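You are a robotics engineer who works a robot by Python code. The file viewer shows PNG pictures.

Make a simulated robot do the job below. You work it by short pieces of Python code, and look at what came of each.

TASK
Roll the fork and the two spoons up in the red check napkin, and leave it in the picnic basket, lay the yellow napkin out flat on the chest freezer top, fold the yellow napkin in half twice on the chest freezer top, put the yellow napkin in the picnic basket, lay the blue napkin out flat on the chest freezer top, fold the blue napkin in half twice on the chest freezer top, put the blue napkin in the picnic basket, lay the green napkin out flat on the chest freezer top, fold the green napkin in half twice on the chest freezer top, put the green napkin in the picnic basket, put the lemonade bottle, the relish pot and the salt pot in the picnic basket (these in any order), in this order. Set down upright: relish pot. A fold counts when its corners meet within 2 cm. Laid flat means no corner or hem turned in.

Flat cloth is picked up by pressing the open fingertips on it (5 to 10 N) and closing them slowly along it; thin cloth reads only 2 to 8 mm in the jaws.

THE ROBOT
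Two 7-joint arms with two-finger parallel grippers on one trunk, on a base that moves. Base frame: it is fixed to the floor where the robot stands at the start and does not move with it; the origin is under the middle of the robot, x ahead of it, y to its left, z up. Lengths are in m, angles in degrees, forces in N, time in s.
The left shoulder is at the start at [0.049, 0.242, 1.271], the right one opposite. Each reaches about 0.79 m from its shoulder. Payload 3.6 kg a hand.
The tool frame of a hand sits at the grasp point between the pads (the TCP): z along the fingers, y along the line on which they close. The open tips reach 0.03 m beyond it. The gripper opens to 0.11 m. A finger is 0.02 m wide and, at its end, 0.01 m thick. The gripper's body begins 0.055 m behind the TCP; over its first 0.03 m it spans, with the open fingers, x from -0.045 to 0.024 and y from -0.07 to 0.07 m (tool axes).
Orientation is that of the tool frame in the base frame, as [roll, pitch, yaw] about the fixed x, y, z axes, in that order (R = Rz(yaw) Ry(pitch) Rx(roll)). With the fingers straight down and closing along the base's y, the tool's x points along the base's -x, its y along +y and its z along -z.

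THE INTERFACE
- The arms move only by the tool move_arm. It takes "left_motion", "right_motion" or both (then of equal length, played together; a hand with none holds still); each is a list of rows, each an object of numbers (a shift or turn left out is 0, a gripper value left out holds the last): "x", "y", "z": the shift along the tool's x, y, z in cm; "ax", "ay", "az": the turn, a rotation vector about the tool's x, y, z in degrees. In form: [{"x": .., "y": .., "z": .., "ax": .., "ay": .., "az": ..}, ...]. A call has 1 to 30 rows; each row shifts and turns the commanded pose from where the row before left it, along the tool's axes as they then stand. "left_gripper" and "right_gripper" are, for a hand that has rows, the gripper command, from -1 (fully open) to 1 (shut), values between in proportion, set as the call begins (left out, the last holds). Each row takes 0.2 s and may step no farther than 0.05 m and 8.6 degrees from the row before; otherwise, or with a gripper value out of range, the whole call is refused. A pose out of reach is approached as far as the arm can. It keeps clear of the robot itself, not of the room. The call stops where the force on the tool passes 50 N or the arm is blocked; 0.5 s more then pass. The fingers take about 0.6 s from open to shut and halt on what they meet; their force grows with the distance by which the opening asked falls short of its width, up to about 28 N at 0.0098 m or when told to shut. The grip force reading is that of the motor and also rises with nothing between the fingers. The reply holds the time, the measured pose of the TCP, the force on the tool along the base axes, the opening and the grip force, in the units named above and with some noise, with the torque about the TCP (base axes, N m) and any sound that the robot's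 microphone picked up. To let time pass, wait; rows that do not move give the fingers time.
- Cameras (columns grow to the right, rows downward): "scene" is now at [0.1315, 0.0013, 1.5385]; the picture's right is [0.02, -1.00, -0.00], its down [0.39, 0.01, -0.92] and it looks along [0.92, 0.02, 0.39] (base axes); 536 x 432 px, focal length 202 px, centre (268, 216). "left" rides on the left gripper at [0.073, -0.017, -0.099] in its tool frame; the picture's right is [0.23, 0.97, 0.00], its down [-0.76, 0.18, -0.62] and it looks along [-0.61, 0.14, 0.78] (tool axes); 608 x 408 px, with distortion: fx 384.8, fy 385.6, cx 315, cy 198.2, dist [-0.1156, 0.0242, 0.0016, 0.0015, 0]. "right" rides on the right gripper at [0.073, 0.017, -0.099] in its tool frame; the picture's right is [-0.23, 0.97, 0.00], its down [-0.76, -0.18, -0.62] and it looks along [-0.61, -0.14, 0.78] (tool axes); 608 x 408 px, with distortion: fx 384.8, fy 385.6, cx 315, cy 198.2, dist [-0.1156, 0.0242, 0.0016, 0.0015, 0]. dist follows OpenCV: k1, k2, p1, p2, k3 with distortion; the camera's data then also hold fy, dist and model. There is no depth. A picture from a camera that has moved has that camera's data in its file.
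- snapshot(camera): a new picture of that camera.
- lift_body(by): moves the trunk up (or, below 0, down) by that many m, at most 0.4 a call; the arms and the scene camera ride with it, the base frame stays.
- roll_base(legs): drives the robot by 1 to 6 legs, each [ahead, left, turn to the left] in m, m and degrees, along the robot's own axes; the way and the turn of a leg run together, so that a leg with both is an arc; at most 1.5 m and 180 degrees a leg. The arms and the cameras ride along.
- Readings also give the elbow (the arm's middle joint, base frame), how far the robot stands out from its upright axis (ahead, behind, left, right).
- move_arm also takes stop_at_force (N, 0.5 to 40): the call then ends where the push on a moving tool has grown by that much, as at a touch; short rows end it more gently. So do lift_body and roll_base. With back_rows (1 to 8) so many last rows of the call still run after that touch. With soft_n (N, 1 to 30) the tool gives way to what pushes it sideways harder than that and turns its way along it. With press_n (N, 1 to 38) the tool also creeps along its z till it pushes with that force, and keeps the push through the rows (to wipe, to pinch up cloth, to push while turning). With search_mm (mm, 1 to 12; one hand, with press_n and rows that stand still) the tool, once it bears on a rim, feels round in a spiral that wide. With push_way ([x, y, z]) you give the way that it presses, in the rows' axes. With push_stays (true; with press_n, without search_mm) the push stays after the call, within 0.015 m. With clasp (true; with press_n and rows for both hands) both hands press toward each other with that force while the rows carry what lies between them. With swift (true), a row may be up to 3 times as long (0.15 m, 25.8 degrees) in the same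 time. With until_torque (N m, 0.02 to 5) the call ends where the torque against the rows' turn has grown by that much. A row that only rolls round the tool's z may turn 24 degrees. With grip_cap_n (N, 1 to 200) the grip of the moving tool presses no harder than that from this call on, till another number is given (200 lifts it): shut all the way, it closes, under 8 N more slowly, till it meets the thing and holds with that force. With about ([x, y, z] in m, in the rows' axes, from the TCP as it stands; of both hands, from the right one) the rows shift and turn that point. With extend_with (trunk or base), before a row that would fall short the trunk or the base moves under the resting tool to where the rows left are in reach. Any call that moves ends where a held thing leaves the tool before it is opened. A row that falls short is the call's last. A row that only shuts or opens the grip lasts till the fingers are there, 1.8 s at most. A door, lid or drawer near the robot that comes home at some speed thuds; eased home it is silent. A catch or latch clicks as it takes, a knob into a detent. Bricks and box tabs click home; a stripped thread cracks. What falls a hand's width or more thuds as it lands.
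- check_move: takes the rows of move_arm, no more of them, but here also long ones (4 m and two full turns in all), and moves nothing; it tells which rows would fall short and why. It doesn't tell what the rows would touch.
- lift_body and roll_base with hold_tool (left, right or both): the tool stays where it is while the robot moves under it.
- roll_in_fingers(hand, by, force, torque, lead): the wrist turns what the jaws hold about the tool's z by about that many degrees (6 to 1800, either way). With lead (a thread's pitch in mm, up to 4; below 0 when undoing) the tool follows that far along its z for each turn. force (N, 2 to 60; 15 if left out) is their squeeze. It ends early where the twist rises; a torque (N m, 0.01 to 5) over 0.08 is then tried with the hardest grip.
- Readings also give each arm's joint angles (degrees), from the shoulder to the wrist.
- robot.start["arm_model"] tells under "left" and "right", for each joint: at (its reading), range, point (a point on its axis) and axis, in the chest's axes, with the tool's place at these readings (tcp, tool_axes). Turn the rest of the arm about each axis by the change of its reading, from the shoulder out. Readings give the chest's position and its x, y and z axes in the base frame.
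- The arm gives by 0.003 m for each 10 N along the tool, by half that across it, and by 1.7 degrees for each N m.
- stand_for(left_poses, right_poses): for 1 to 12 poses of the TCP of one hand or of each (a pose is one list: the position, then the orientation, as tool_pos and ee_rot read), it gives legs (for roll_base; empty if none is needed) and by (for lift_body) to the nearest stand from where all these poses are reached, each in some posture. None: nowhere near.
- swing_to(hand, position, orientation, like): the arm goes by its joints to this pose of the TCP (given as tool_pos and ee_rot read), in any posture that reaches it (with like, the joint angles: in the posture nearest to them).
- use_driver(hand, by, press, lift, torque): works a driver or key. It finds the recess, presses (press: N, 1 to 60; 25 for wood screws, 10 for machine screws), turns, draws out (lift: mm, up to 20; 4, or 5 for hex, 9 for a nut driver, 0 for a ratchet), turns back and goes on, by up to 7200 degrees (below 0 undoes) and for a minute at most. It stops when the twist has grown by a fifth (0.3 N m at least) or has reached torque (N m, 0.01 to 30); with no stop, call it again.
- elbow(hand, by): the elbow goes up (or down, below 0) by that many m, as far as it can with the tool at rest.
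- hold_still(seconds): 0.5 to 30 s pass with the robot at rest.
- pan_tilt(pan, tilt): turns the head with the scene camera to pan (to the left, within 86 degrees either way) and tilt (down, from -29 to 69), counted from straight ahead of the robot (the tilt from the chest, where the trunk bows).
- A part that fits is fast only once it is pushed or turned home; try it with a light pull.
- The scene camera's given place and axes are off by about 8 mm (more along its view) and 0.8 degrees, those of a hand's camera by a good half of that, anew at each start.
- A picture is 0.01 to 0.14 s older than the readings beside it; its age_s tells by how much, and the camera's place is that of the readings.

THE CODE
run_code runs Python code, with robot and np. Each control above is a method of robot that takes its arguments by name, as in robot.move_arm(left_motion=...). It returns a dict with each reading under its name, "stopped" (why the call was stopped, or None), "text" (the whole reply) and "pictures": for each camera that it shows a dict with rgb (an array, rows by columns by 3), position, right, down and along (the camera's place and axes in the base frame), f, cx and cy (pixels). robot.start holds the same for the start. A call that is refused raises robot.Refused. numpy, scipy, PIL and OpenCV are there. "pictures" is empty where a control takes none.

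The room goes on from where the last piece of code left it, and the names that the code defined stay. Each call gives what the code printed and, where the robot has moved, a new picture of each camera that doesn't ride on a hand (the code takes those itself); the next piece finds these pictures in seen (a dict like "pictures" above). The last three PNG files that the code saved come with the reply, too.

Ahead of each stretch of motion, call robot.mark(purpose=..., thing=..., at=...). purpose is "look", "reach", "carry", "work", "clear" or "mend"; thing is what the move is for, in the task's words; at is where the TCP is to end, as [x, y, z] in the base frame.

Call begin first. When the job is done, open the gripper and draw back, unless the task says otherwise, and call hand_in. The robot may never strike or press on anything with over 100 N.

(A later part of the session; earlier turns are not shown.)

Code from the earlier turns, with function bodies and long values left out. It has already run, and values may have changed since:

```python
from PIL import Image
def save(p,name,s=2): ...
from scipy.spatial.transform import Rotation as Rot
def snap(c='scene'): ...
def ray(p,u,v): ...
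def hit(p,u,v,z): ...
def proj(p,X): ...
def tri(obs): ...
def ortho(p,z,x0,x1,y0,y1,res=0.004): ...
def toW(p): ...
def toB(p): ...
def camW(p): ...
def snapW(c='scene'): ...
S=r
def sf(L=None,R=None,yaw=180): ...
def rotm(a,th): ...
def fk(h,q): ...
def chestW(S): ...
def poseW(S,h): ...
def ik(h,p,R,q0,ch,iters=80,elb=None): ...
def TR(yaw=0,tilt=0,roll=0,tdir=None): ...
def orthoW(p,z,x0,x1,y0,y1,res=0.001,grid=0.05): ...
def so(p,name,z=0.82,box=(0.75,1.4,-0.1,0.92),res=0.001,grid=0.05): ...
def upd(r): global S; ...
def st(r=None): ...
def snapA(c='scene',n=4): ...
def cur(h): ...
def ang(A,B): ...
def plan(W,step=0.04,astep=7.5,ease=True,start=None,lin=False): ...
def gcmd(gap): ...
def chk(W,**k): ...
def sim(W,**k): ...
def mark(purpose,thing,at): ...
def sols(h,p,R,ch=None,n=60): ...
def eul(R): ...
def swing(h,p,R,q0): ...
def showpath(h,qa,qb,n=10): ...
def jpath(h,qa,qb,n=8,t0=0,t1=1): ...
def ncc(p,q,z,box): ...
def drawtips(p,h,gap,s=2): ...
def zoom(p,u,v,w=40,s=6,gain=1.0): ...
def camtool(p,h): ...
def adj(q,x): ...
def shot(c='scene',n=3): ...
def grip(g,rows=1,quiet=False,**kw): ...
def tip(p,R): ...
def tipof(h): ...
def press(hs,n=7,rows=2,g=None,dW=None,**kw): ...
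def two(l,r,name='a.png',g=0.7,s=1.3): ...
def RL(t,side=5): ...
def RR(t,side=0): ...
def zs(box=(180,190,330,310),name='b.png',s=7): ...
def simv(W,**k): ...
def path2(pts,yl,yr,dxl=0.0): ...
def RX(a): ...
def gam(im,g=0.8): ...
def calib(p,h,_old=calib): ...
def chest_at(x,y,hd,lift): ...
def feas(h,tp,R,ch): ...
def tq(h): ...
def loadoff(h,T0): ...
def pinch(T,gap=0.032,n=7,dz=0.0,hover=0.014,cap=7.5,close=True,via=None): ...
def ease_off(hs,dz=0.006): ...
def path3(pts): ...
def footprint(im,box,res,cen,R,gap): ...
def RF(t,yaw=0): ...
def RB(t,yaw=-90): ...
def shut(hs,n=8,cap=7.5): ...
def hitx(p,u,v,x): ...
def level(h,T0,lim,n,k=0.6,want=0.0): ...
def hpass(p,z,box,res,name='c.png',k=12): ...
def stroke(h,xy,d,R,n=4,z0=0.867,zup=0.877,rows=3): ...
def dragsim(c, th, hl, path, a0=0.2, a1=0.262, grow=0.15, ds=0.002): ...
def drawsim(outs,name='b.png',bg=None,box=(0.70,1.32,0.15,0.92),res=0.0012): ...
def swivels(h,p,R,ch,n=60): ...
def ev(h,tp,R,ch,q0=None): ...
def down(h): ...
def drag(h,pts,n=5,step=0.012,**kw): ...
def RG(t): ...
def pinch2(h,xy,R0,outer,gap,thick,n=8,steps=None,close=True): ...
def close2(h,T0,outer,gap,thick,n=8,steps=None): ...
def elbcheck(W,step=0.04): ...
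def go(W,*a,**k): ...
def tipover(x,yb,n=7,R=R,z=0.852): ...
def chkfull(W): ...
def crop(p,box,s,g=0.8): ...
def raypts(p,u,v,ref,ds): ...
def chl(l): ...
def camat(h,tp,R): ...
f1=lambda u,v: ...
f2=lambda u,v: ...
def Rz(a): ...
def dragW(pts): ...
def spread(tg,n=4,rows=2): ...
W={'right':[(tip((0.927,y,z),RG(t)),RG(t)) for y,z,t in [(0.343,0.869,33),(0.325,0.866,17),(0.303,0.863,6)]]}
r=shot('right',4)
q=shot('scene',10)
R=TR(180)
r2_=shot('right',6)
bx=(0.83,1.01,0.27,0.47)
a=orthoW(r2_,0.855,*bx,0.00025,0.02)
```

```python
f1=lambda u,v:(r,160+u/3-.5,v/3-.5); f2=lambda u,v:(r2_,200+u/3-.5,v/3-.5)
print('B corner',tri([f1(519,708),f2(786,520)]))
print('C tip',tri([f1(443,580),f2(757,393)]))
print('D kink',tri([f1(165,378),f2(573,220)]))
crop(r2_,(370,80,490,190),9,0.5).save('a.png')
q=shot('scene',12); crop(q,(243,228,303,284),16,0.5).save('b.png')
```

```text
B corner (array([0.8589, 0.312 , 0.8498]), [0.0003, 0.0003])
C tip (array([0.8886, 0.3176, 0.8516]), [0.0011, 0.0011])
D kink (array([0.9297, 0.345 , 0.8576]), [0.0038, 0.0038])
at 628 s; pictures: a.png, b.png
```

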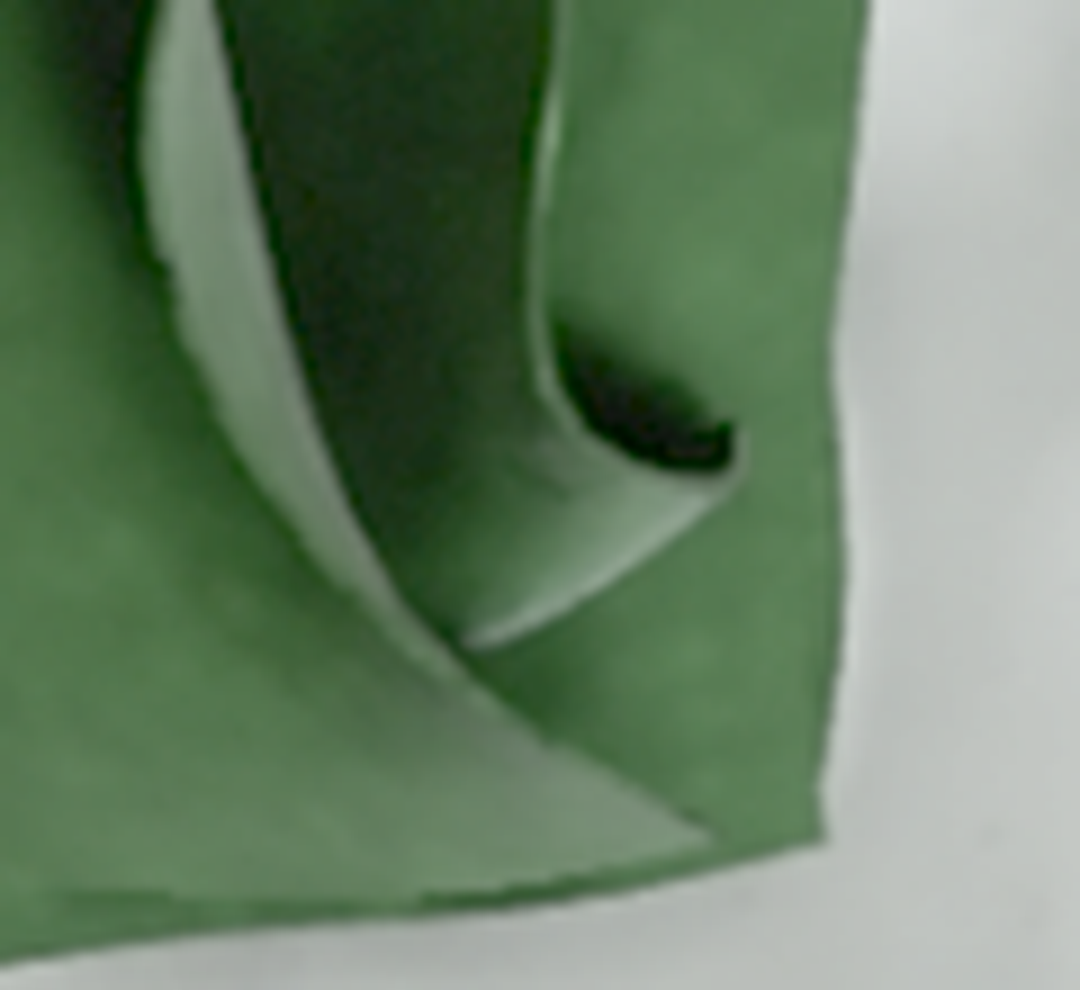

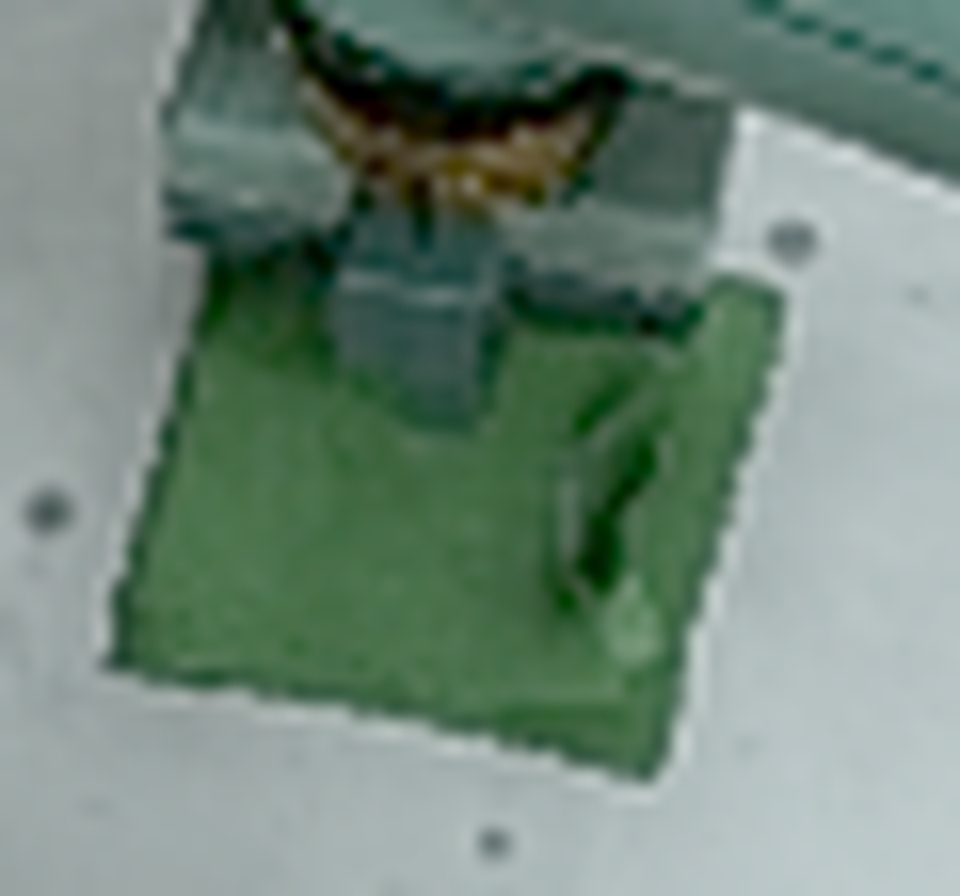

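```python
mark('mend','green napkin',(0.872,0.296,0.886))
R=TR(180)
W={'right':[(tip(p,R),R) for p in [(0.92,0.335,0.893),(0.917,0.313,0.878),(0.915,0.313,0.858),(0.910,0.313,0.8542)]]}
go(W,step=0.014,quiet=True,hold=1); print(tipof('right'),toW(S['right_contact_force']).round(1))
ra=shot('right',4); crop(ra,(160,0,460,240),3,0.55).save('a.png')
W={'right':[(tip(p,R),R) for p in [(0.888,0.311,0.8545),(0.878,0.305,0.856),(0.874,0.292,0.860),(0.885,0.288,0.885)]]}
go(W,step=0.01,quiet=True,hold=2)
rb_=shot('right',6); crop(rb_,(100,0,460,280),3,0.55).save('b.png')
bx=(0.83,1.01,0.27,0.47); a=orthoW(rb_,0.853,*bx,0.00025,0.02); Image.fromarray((255*(a/255.)**0.6).astype(np.uint8)).save('c.png')
```

```text
[0.9099 0.3129 0.8539] [-0.4  0.3 -0.5]
at 633 s; pictures: scene, a.png, b.png, c.png
```

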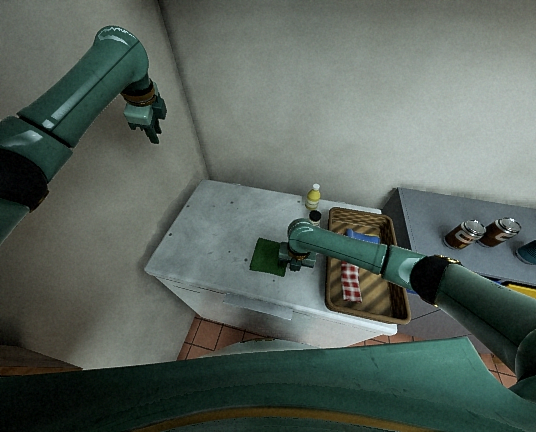

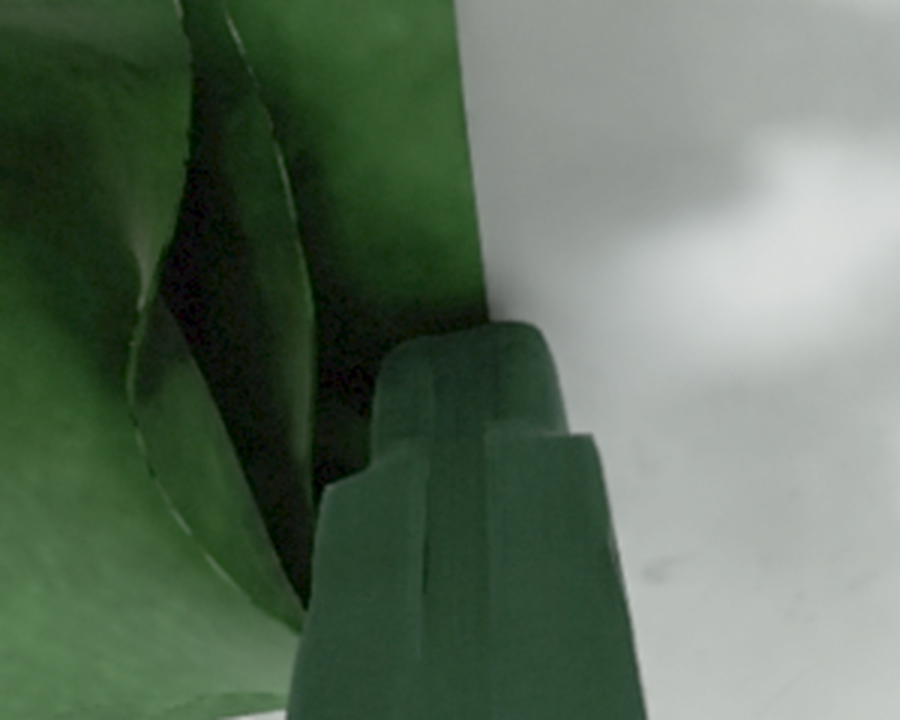

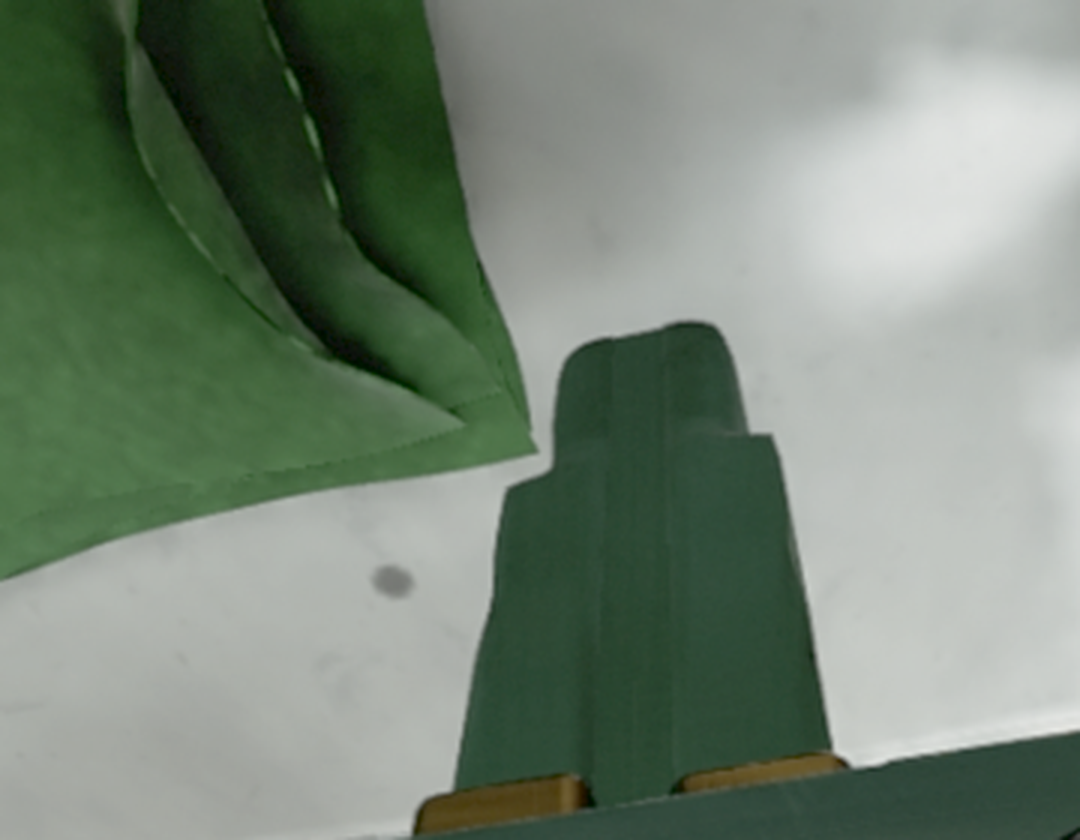

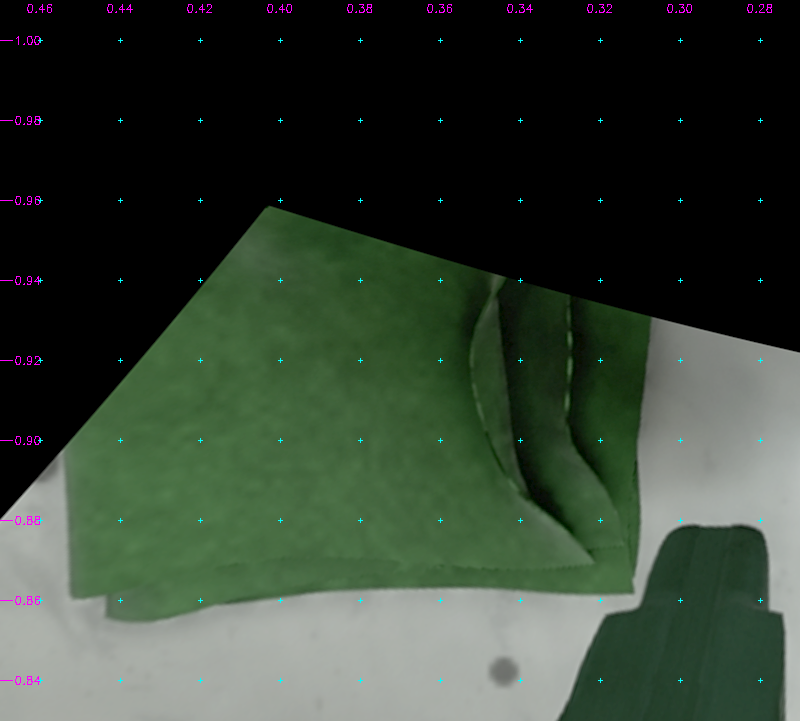

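```python
mark('mend','green napkin',(0.92,0.329,0.883))
W={'right':[(tip(p,R),R) for p in [(0.905,0.335,0.893),(0.92,0.373,0.880),(0.921,0.374,0.862),(0.921,0.362,0.8585),(0.921,0.340,0.8585),(0.921,0.329,0.8555)]]}
go(W,step=0.012,quiet=True,hold=1)
press(['right'],6,rows=3)
R2=TR(150)
mark('clear','green napkin',(0.92,0.35,0.93))
go({'right':[(cur('right')[0]+[0,0,0.018],None),(tip((0.925,0.345,0.90),TR(165)),TR(165))]},step=0.02,quiet=True,hold=3)
rb_=shot('right',6); crop(rb_,(0,0,608,408),2,0.55).save('b.png')
bx=(0.83,1.01,0.27,0.47); a=orthoW(rb_,0.853,*bx,0.00025,0.02); Image.fromarray((255*(a/255.)**0.6).astype(np.uint8)).save('c.png')
q=shot('scene',12); crop(q,(243,228,303,284),16,0.5).save('a.png')
```

```text
press [('right', array([0.9208, 0.3292, 0.852 ]), array([-0.3, -0.7,  6.1]), 0.0, 13.0)] None 637.1
at 639 s; pictures: scene, b.png, c.png, a.png
```

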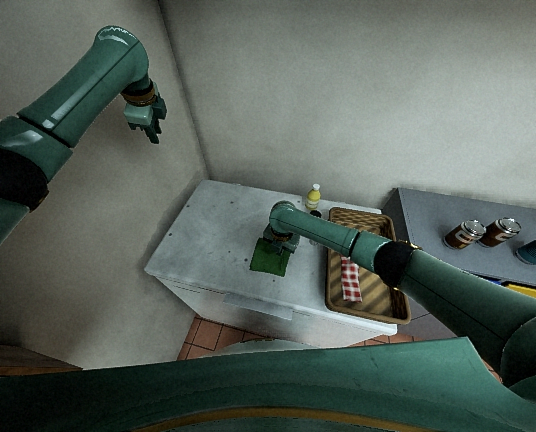

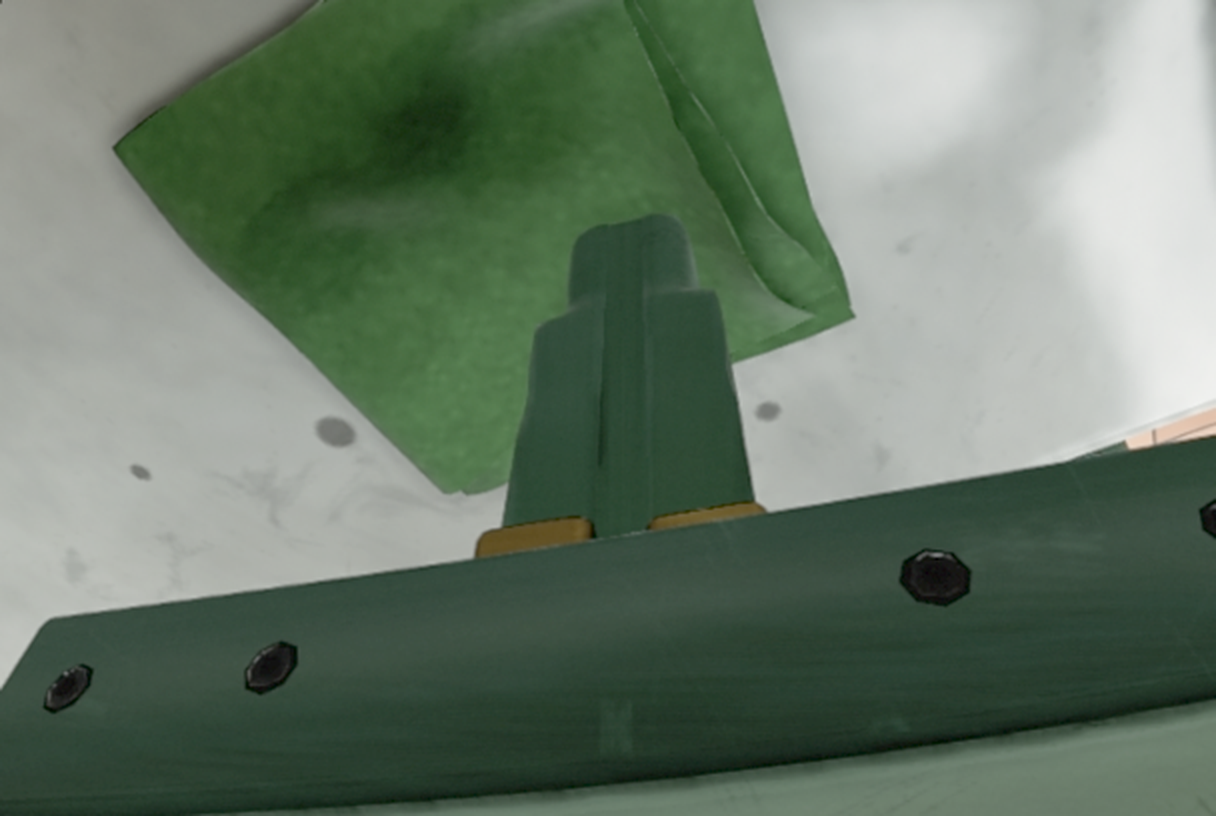

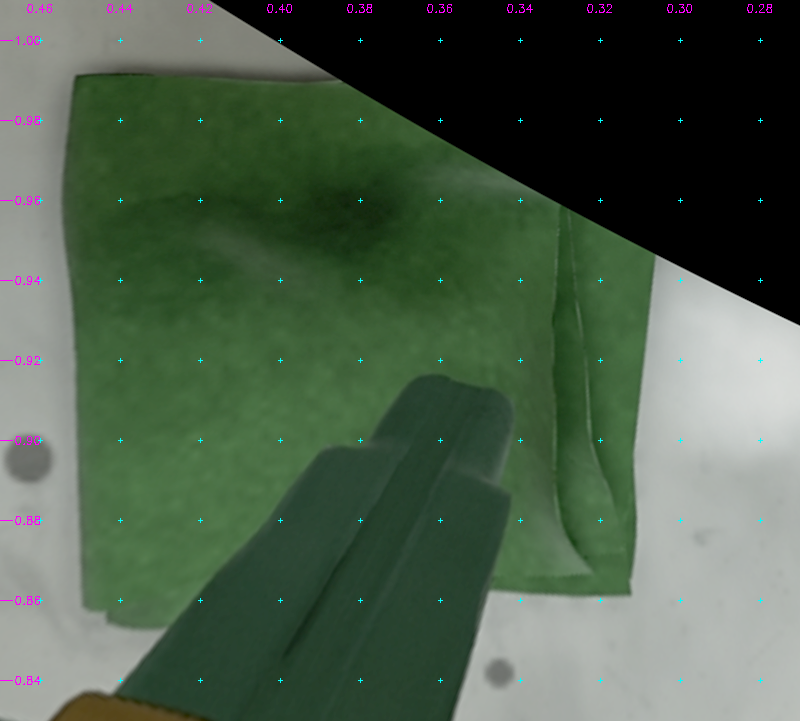

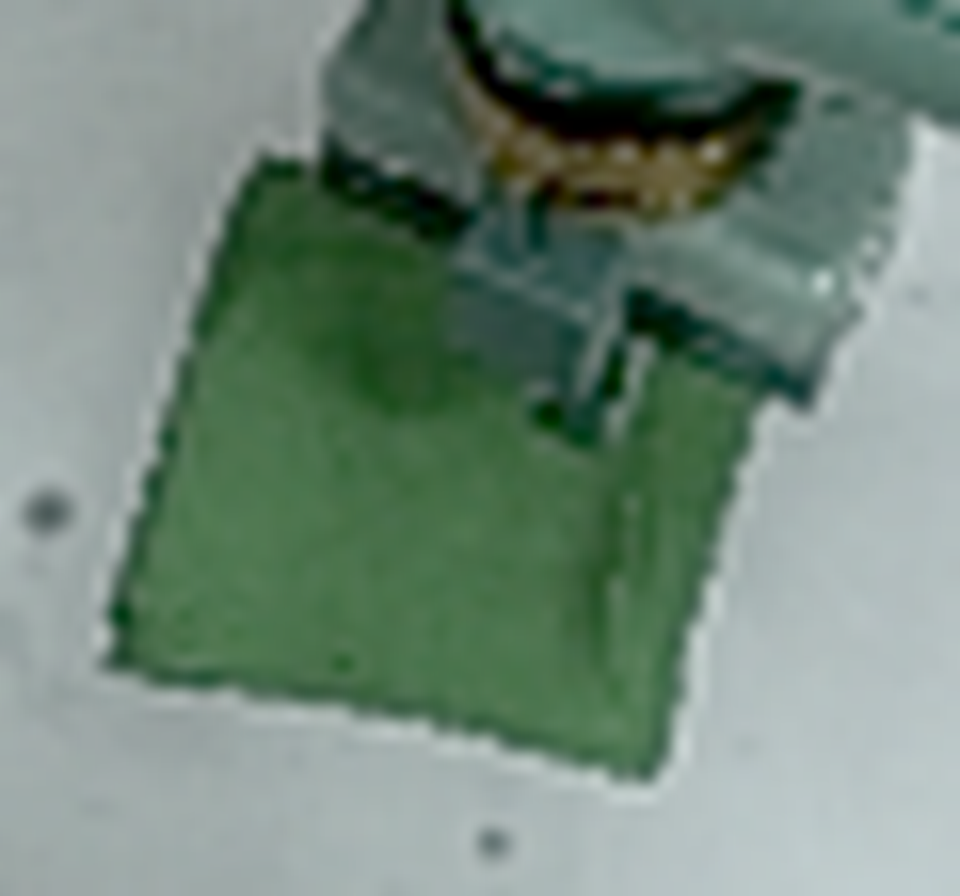

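```python
mark('reach','green napkin',(0.93,0.35,0.92))
R=TR(110)
go({'right':[(tip((0.935,0.345,0.897),R),R)]},step=0.02,quiet=True,hold=1); st()
rc_=shot('right',6); crop(rc_,(0,0,608,408),2,0.55).save('b.png')
bx=(0.83,1.03,0.27,0.47); a=orthoW(rc_,0.853,*bx,0.00025,0.02); Image.fromarray((255*(a/255.)**0.6).astype(np.uint8)).save('c.png'); print(rc_['position'])
```

```text
t 640.8 stopped None | base [0.4864 0.2987] 17.6 chest [0.4884 0.2988 1.4197] pitch 1.1 out [0.67, 0.32, 0.41, 0.35]
  left [1.0119 0.7352 1.2788] z [ 0.25  0.29 -0.92] y [0.92 0.21 0.31] F [ 0.4  0.1 -0.5] gap 0.0239 g 0.0 elb [0.69 0.71 1.38] q [  80   22  -57   59   86 -120  -26]
  right [0.9353 0.3441 0.9268] z [ 0. -0. -1.] y [-0.94 -0.34  0.  ] F [-0.4  0.6 -0.8] gap 0.0 g 12.9 elb [0.79 0.11 1.19] q [ 41  11 -62  64  69 -96 -18]
[0.9443 0.2751 1.0233]
at 641 s; pictures: scene, b.png, c.png
```

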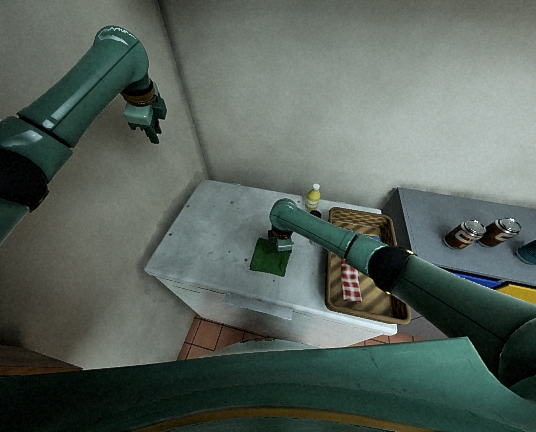

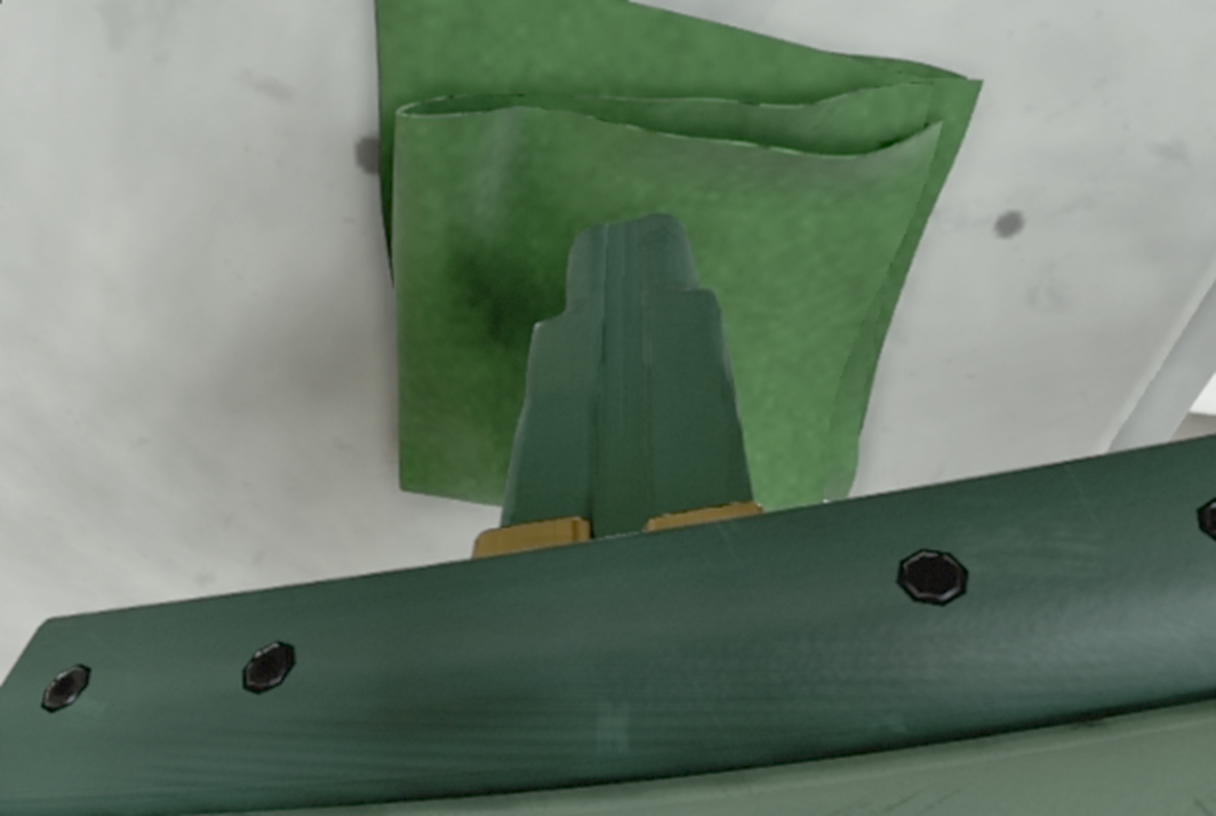

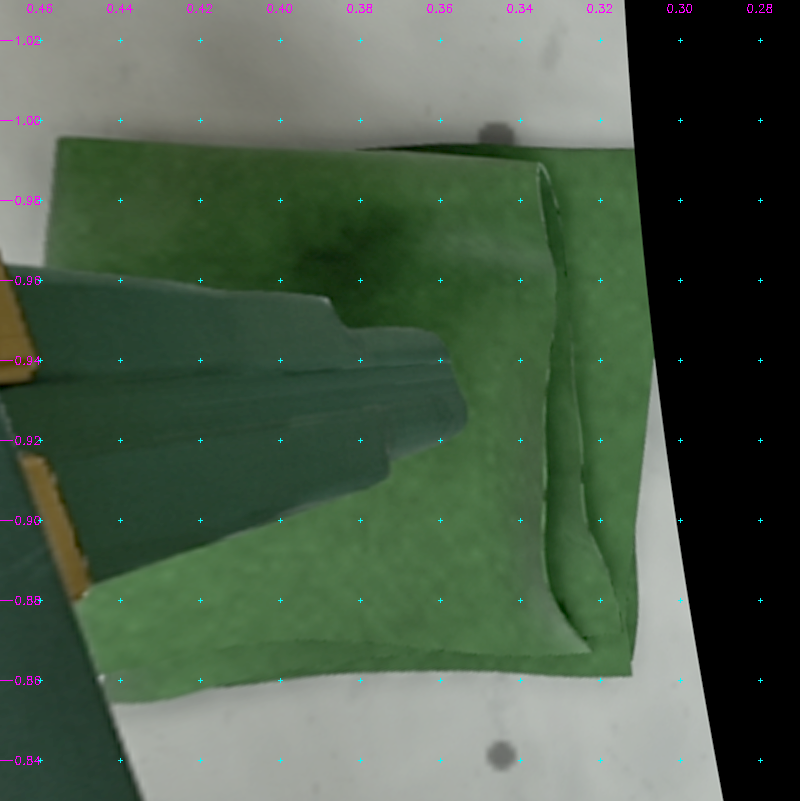

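```python
mark('mend','green napkin',(0.974,0.3435,0.884))
gap0=0.063; thick=0.0033; outer=+1
th=lambda g: np.degrees(np.arctan(thick/(g+0.004)))
Ra=TR(180)@Rot.from_euler('x',outer*th(gap0),degrees=True).as_matrix()
yc=0.312+gap0/2
print('finger heights',[(sg,(Ra[:,1]*sg*gap0/2).round(4)) for sg in (1,-1)])
W={'right':[(tip((0.965,0.344,0.892),TR(160)),TR(160)),(tip((0.974,yc,0.876),Ra),Ra)]}
print(chkfull(W))
go(W,grip={'right':gap0},step=0.02,quiet=True,hold=1)
ra=shot('right',4); crop(ra,(0,0,608,408),2,0.55).save('b.png')
bx=(0.90,1.03,0.27,0.47); a=footprint(orthoW(ra,0.853,*bx,0.00025,0.02),bx,0.00025,(0.974,yc),Ra,gap0); Image.fromarray((255*(a/255.)**0.6).astype(np.uint8)).save('a.png')
```

```text
finger heights [(1, array([-0.    , -0.0315, -0.0015])), (-1, array([0.    , 0.0315, 0.0015]))]
every row is in reach
at 643 s; pictures: scene, b.png, a.png
```

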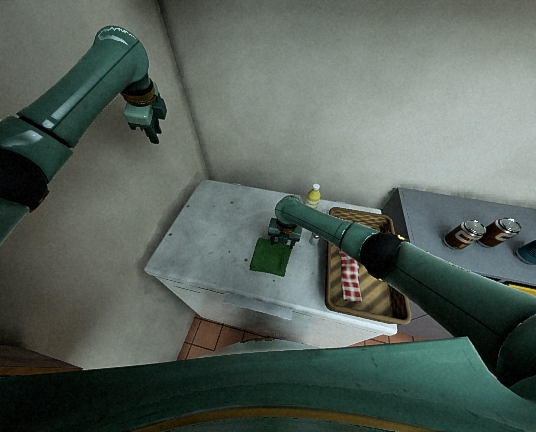

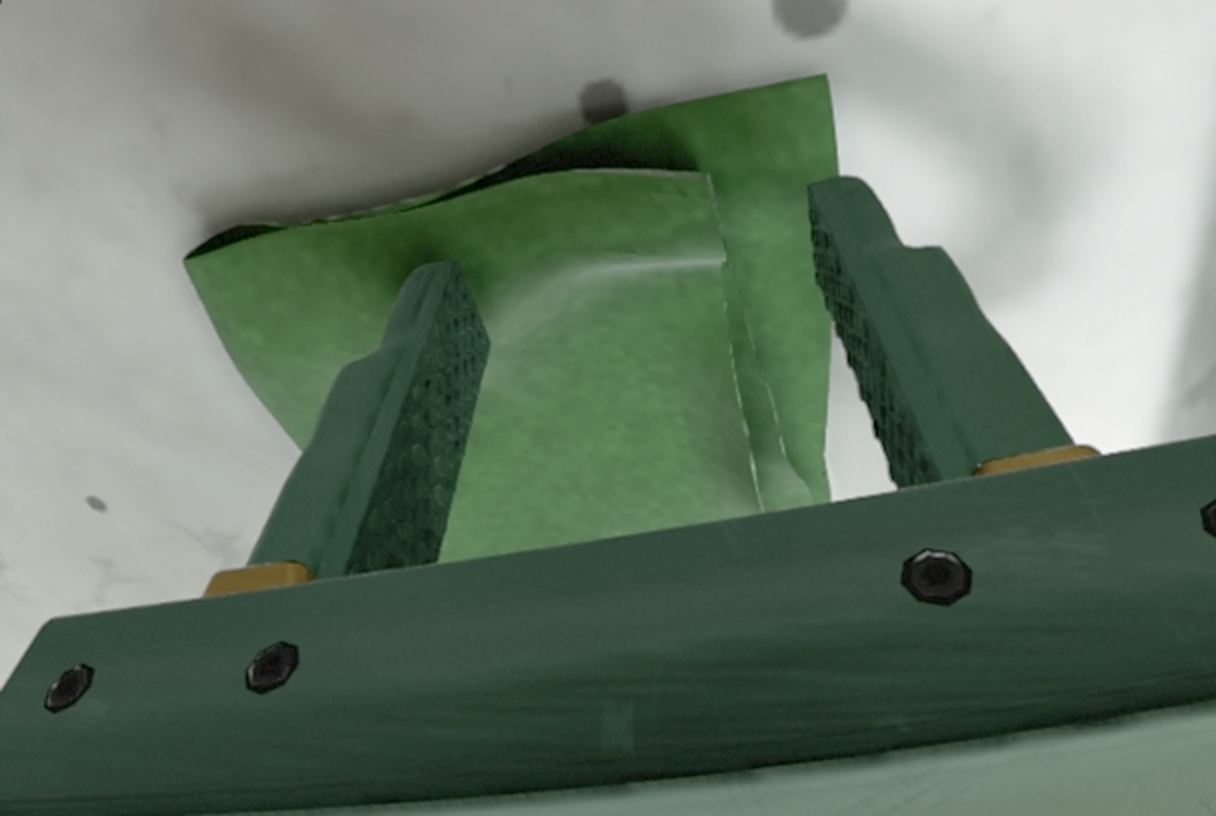

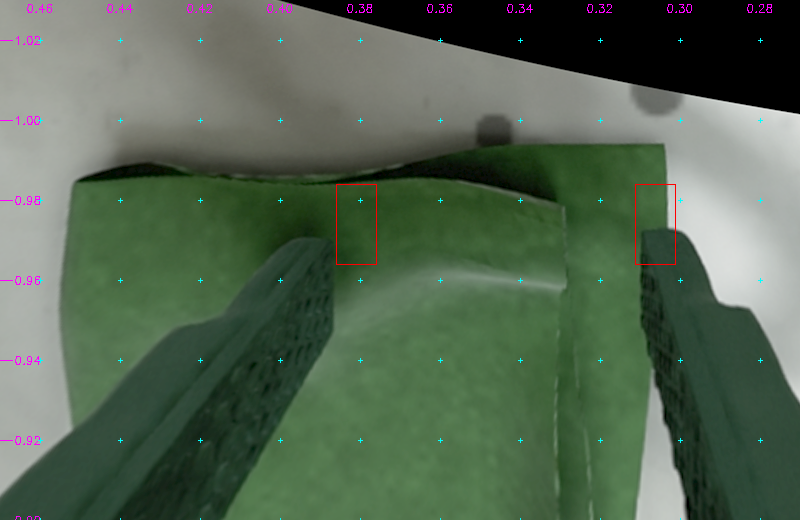

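```python
print('top far corner',tri([(rc_,398/2-.5,111/2-.5),(ra,708/2-.5,174/2-.5)]))
print('centre corner',tri([(rc_,401/2-.5,490/2-.5),(ra,184/2-.5,260/2-.5)]),tri([(rb_,114/2-.5,148/2-.5),(ra,184/2-.5,260/2-.5)]))
print('lower far corner',hit(ra,827/2,74/2,0.853))
crop(rc_,(180,20,340,100),7,0.55).save('a.png'); crop(ra,(220,20,440,160),5,0.55).save('b.png')
```

```text
top far corner (array([0.985 , 0.329 , 0.8687]), [0.0003, 0.0003])
centre corner (array([0.9907, 0.4377, 0.8694]), [0.0003, 0.0003]) (array([0.9907, 0.4378, 0.8689]), [0.0001, 0.0001])
lower far corner [0.9938 0.3038 0.853 ]
at 643 s; pictures: a.png, b.png
```

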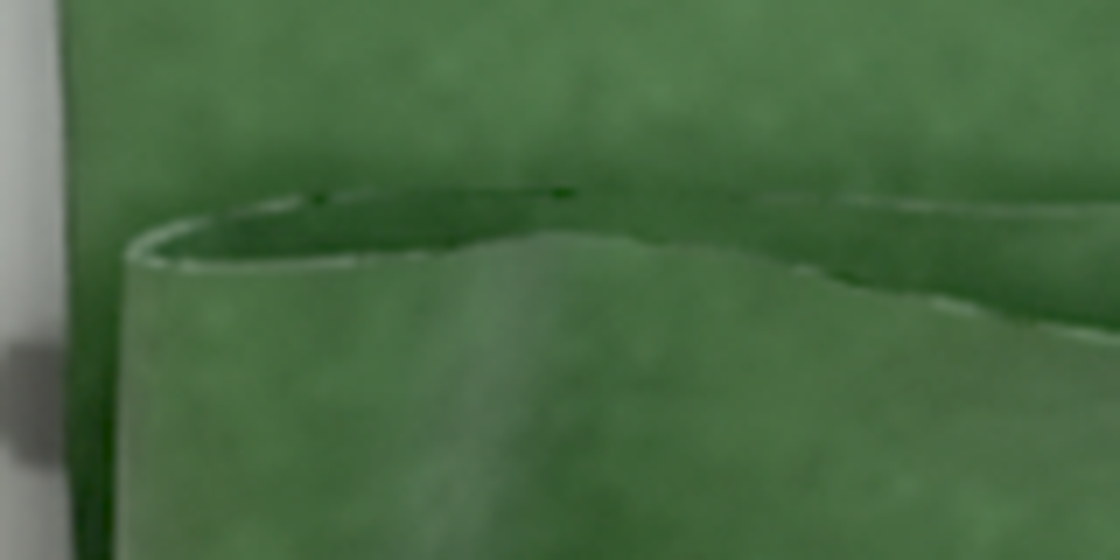

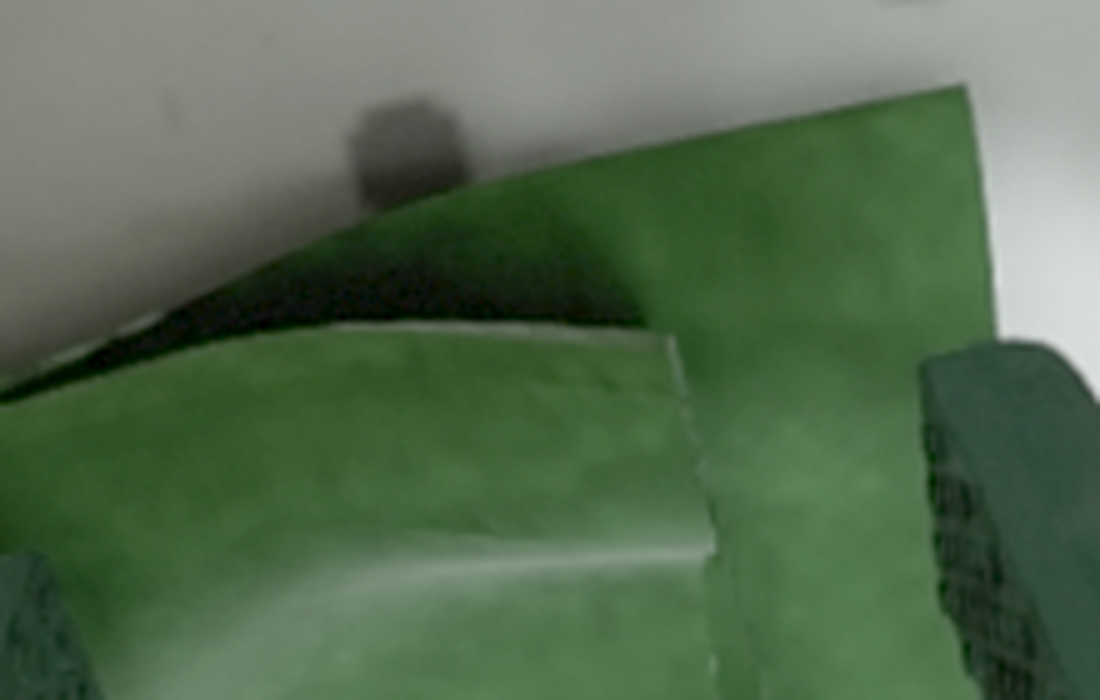

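```python
yc=0.3445
go({'right':[(tip((0.974,yc,0.8555),Ra),Ra)]},step=0.012,quiet=True,hold=2)
T0={'right':tq('right')}
press(['right'],4,rows=3); print('load (+ outer)',outer*loadoff('right',T0)[0])
g0=gap0
for g in (0.052,0.041):
    da=outer*(th(g)-th(g0))
    upd(robot.move_arm(right_motion=[{'ax':float(da/2)}]*2,right_gripper=gcmd(g),about=[0,0,0.03],press_n=4,grip_cap_n=15))
    print('  g',S['right_finger_gap'],'z',tipof('right')[2].round(4),'load',round(outer*loadoff('right',T0)[0],4),S['time']); g0=g
rd=shot('right',4); crop(rd,(0,0,608,408),2,0.55).save('b.png')
bx=(0.90,1.03,0.27,0.47); a=orthoW(rd,0.856,*bx,0.00025,0.02); Image.fromarray((255*(a/255.)**0.6).astype(np.uint8)).save('a.png')
q=shot('scene',12); crop(q,(243,228,303,284),16,0.5).save('c.png')
```

```text
press [('right', array([0.9742, 0.3442, 0.8525]), array([-0.1, -0.4,  5.7]), 0.063, 0.4)] None 645.4
load (+ outer) 0.04342985911857017
  g 0.05 z 0.8526 load 0.0386 646.2
  g 0.0409 z 0.8524 load 0.0295 646.8
at 647 s; pictures: scene, b.png, a.png, c.png
```

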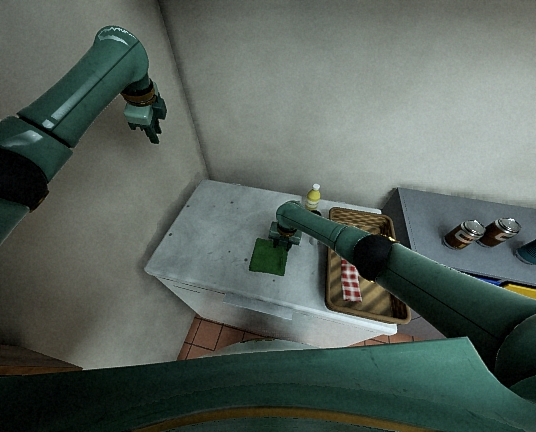

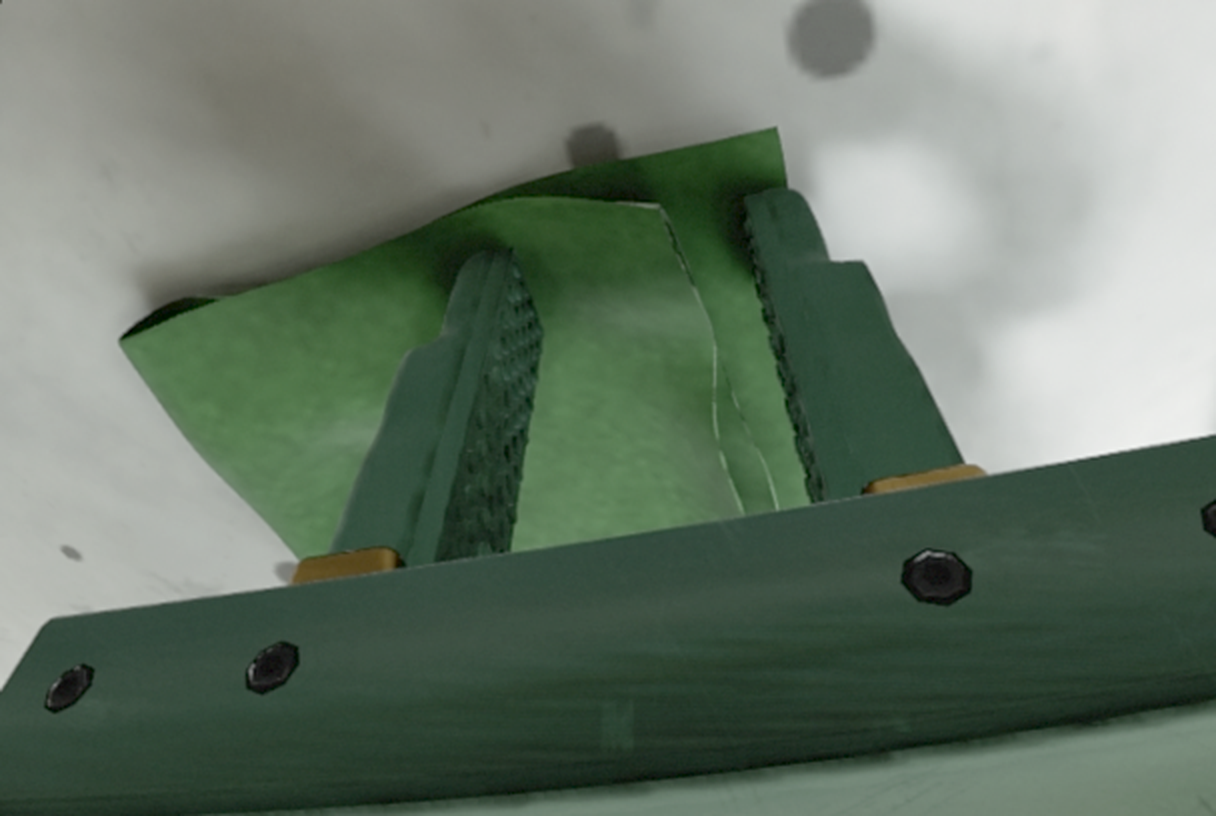

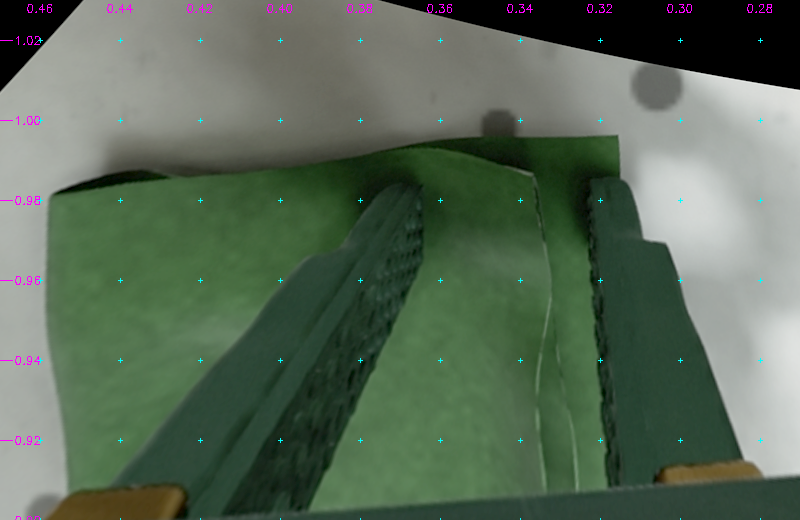

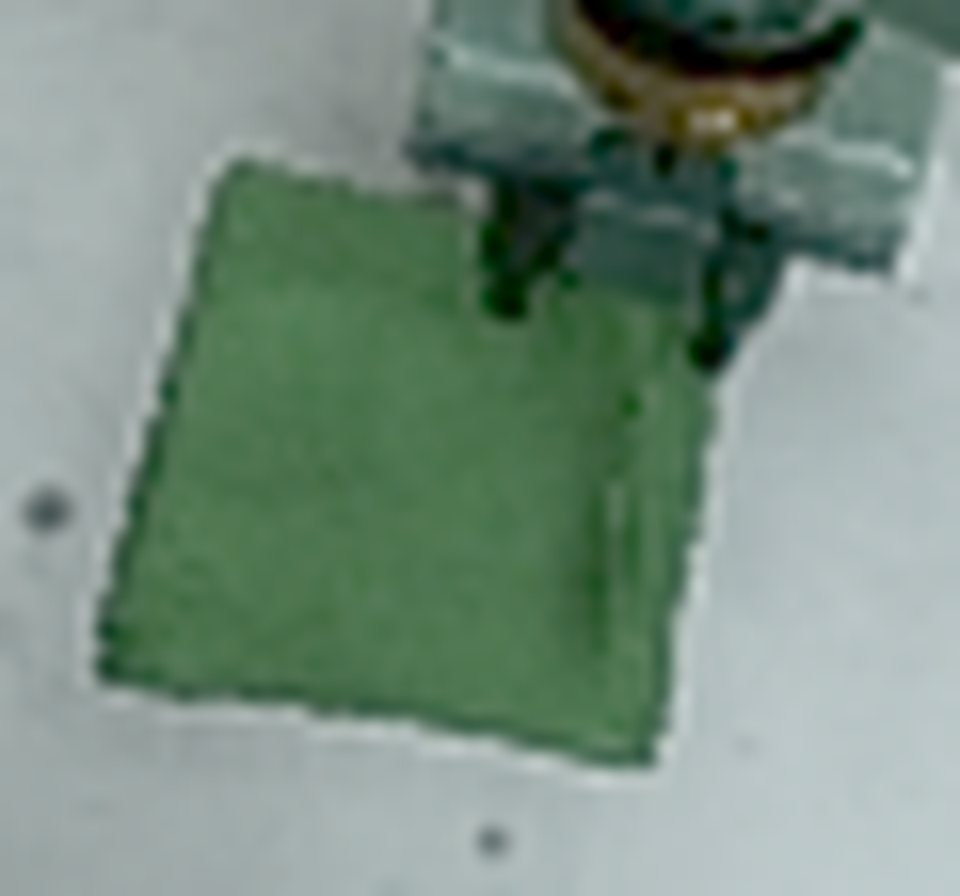

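```python
for it in range(3):
    upd(robot.move_arm(right_motion=[{'ax':-0.6},{'x':0.0}],about=[0,0,0.03],press_n=4))
    ld,fz=loadoff('right',T0); thick-=np.tan(np.radians(0.6))*0.045; print(it,round(ld,4),round(fz,1),round(thick,4))
    if ld<0.0235: break
g=0.029; da=outer*(th(g)-th(g0))
upd(robot.move_arm(right_motion=[{'ax':float(da/2)}]*2,right_gripper=gcmd(g),about=[0,0,0.03],press_n=4,grip_cap_n=15)); g0=g
print('  g',S['right_finger_gap'],'z',tipof('right')[2].round(4),'load',np.round(loadoff('right',T0),4),S['time'])
rd=shot('right',4); crop(rd,(0,0,608,408),2,0.55).save('b.png')
bx=(0.90,1.03,0.27,0.47); a=orthoW(rd,0.856,*bx,0.00025,0.02); Image.fromarray((255*(a/255.)**0.6).astype(np.uint8)).save('a.png')
```

```text
0 0.03 -4.1 0.0028
1 0.0349 -3.0 0.0024
2 0.0293 -5.4 0.0019
  g 0.0283 z 0.8516 load [ 0.0324 -4.5166] 649.6
at 650 s; pictures: scene, b.png, a.png
```

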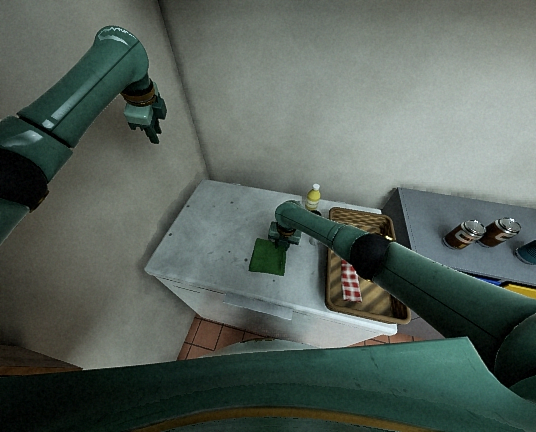

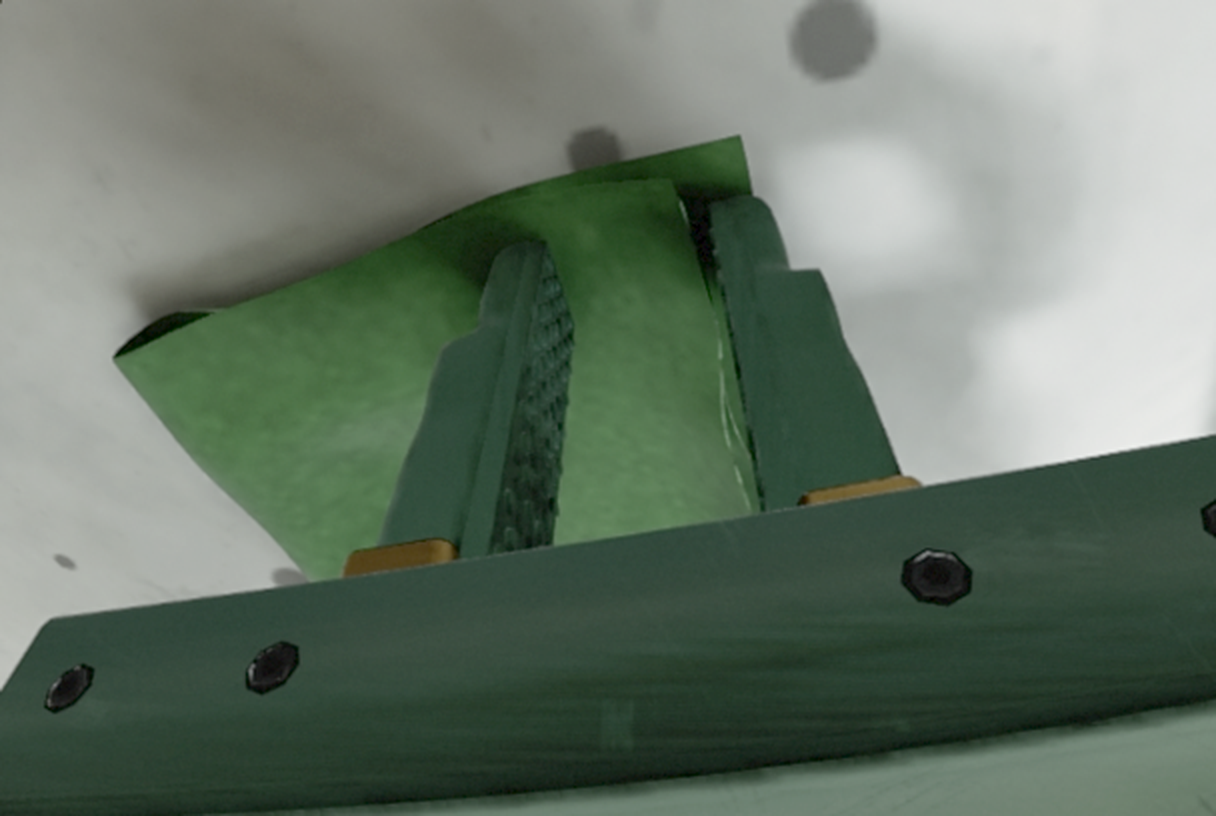

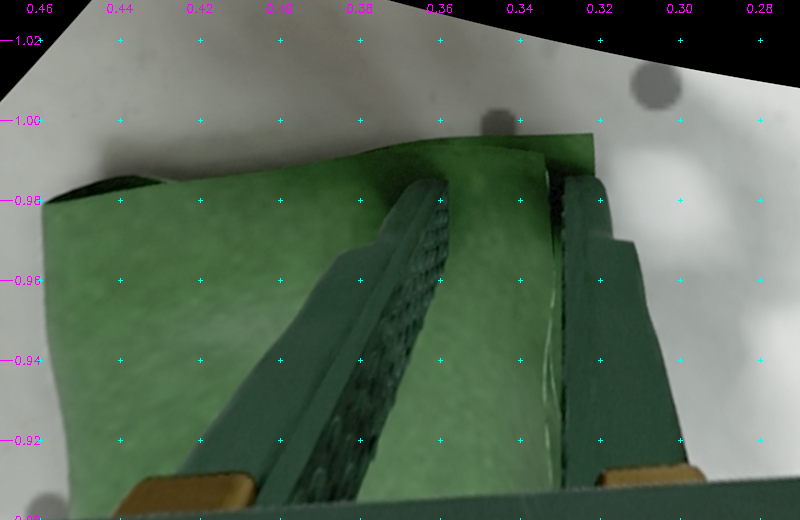

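```python
g=0.021; da=outer*(th(g)-th(g0))
upd(robot.move_arm(right_motion=[{'ax':float(da/2)}]*2,right_gripper=gcmd(g),about=[0,0,0.03],press_n=4,grip_cap_n=15)); g0=g
print('  g',S['right_finger_gap'],'z',tipof('right')[2].round(4),'load',np.round(loadoff('right',T0),4),S['time'])
rd=shot('right',3); crop(rd,(0,0,608,408),2,0.55).save('c.png')
mark('clear','green napkin',(0.955,0.35,0.925))
R=TR(170)
go({'right':[(cur('right')[0]+[0,0,0.018],None),(tip((0.965,0.348,0.895),R),R)]},step=0.02,quiet=True,hold=3)
re_=shot('right',4); crop(re_,(0,0,608,408),2,0.55).save('b.png')
bx=(0.83,1.03,0.27,0.48); a=orthoW(re_,0.854,*bx,0.00025,0.02); Image.fromarray((255*(a/255.)**0.6).astype(np.uint8)).save('a.png')
```

```text
g 0.0204 z 0.8517 load [ 0.0296 -3.4704] 650.4
at 652 s; pictures: scene, c.png, b.png, a.png
```

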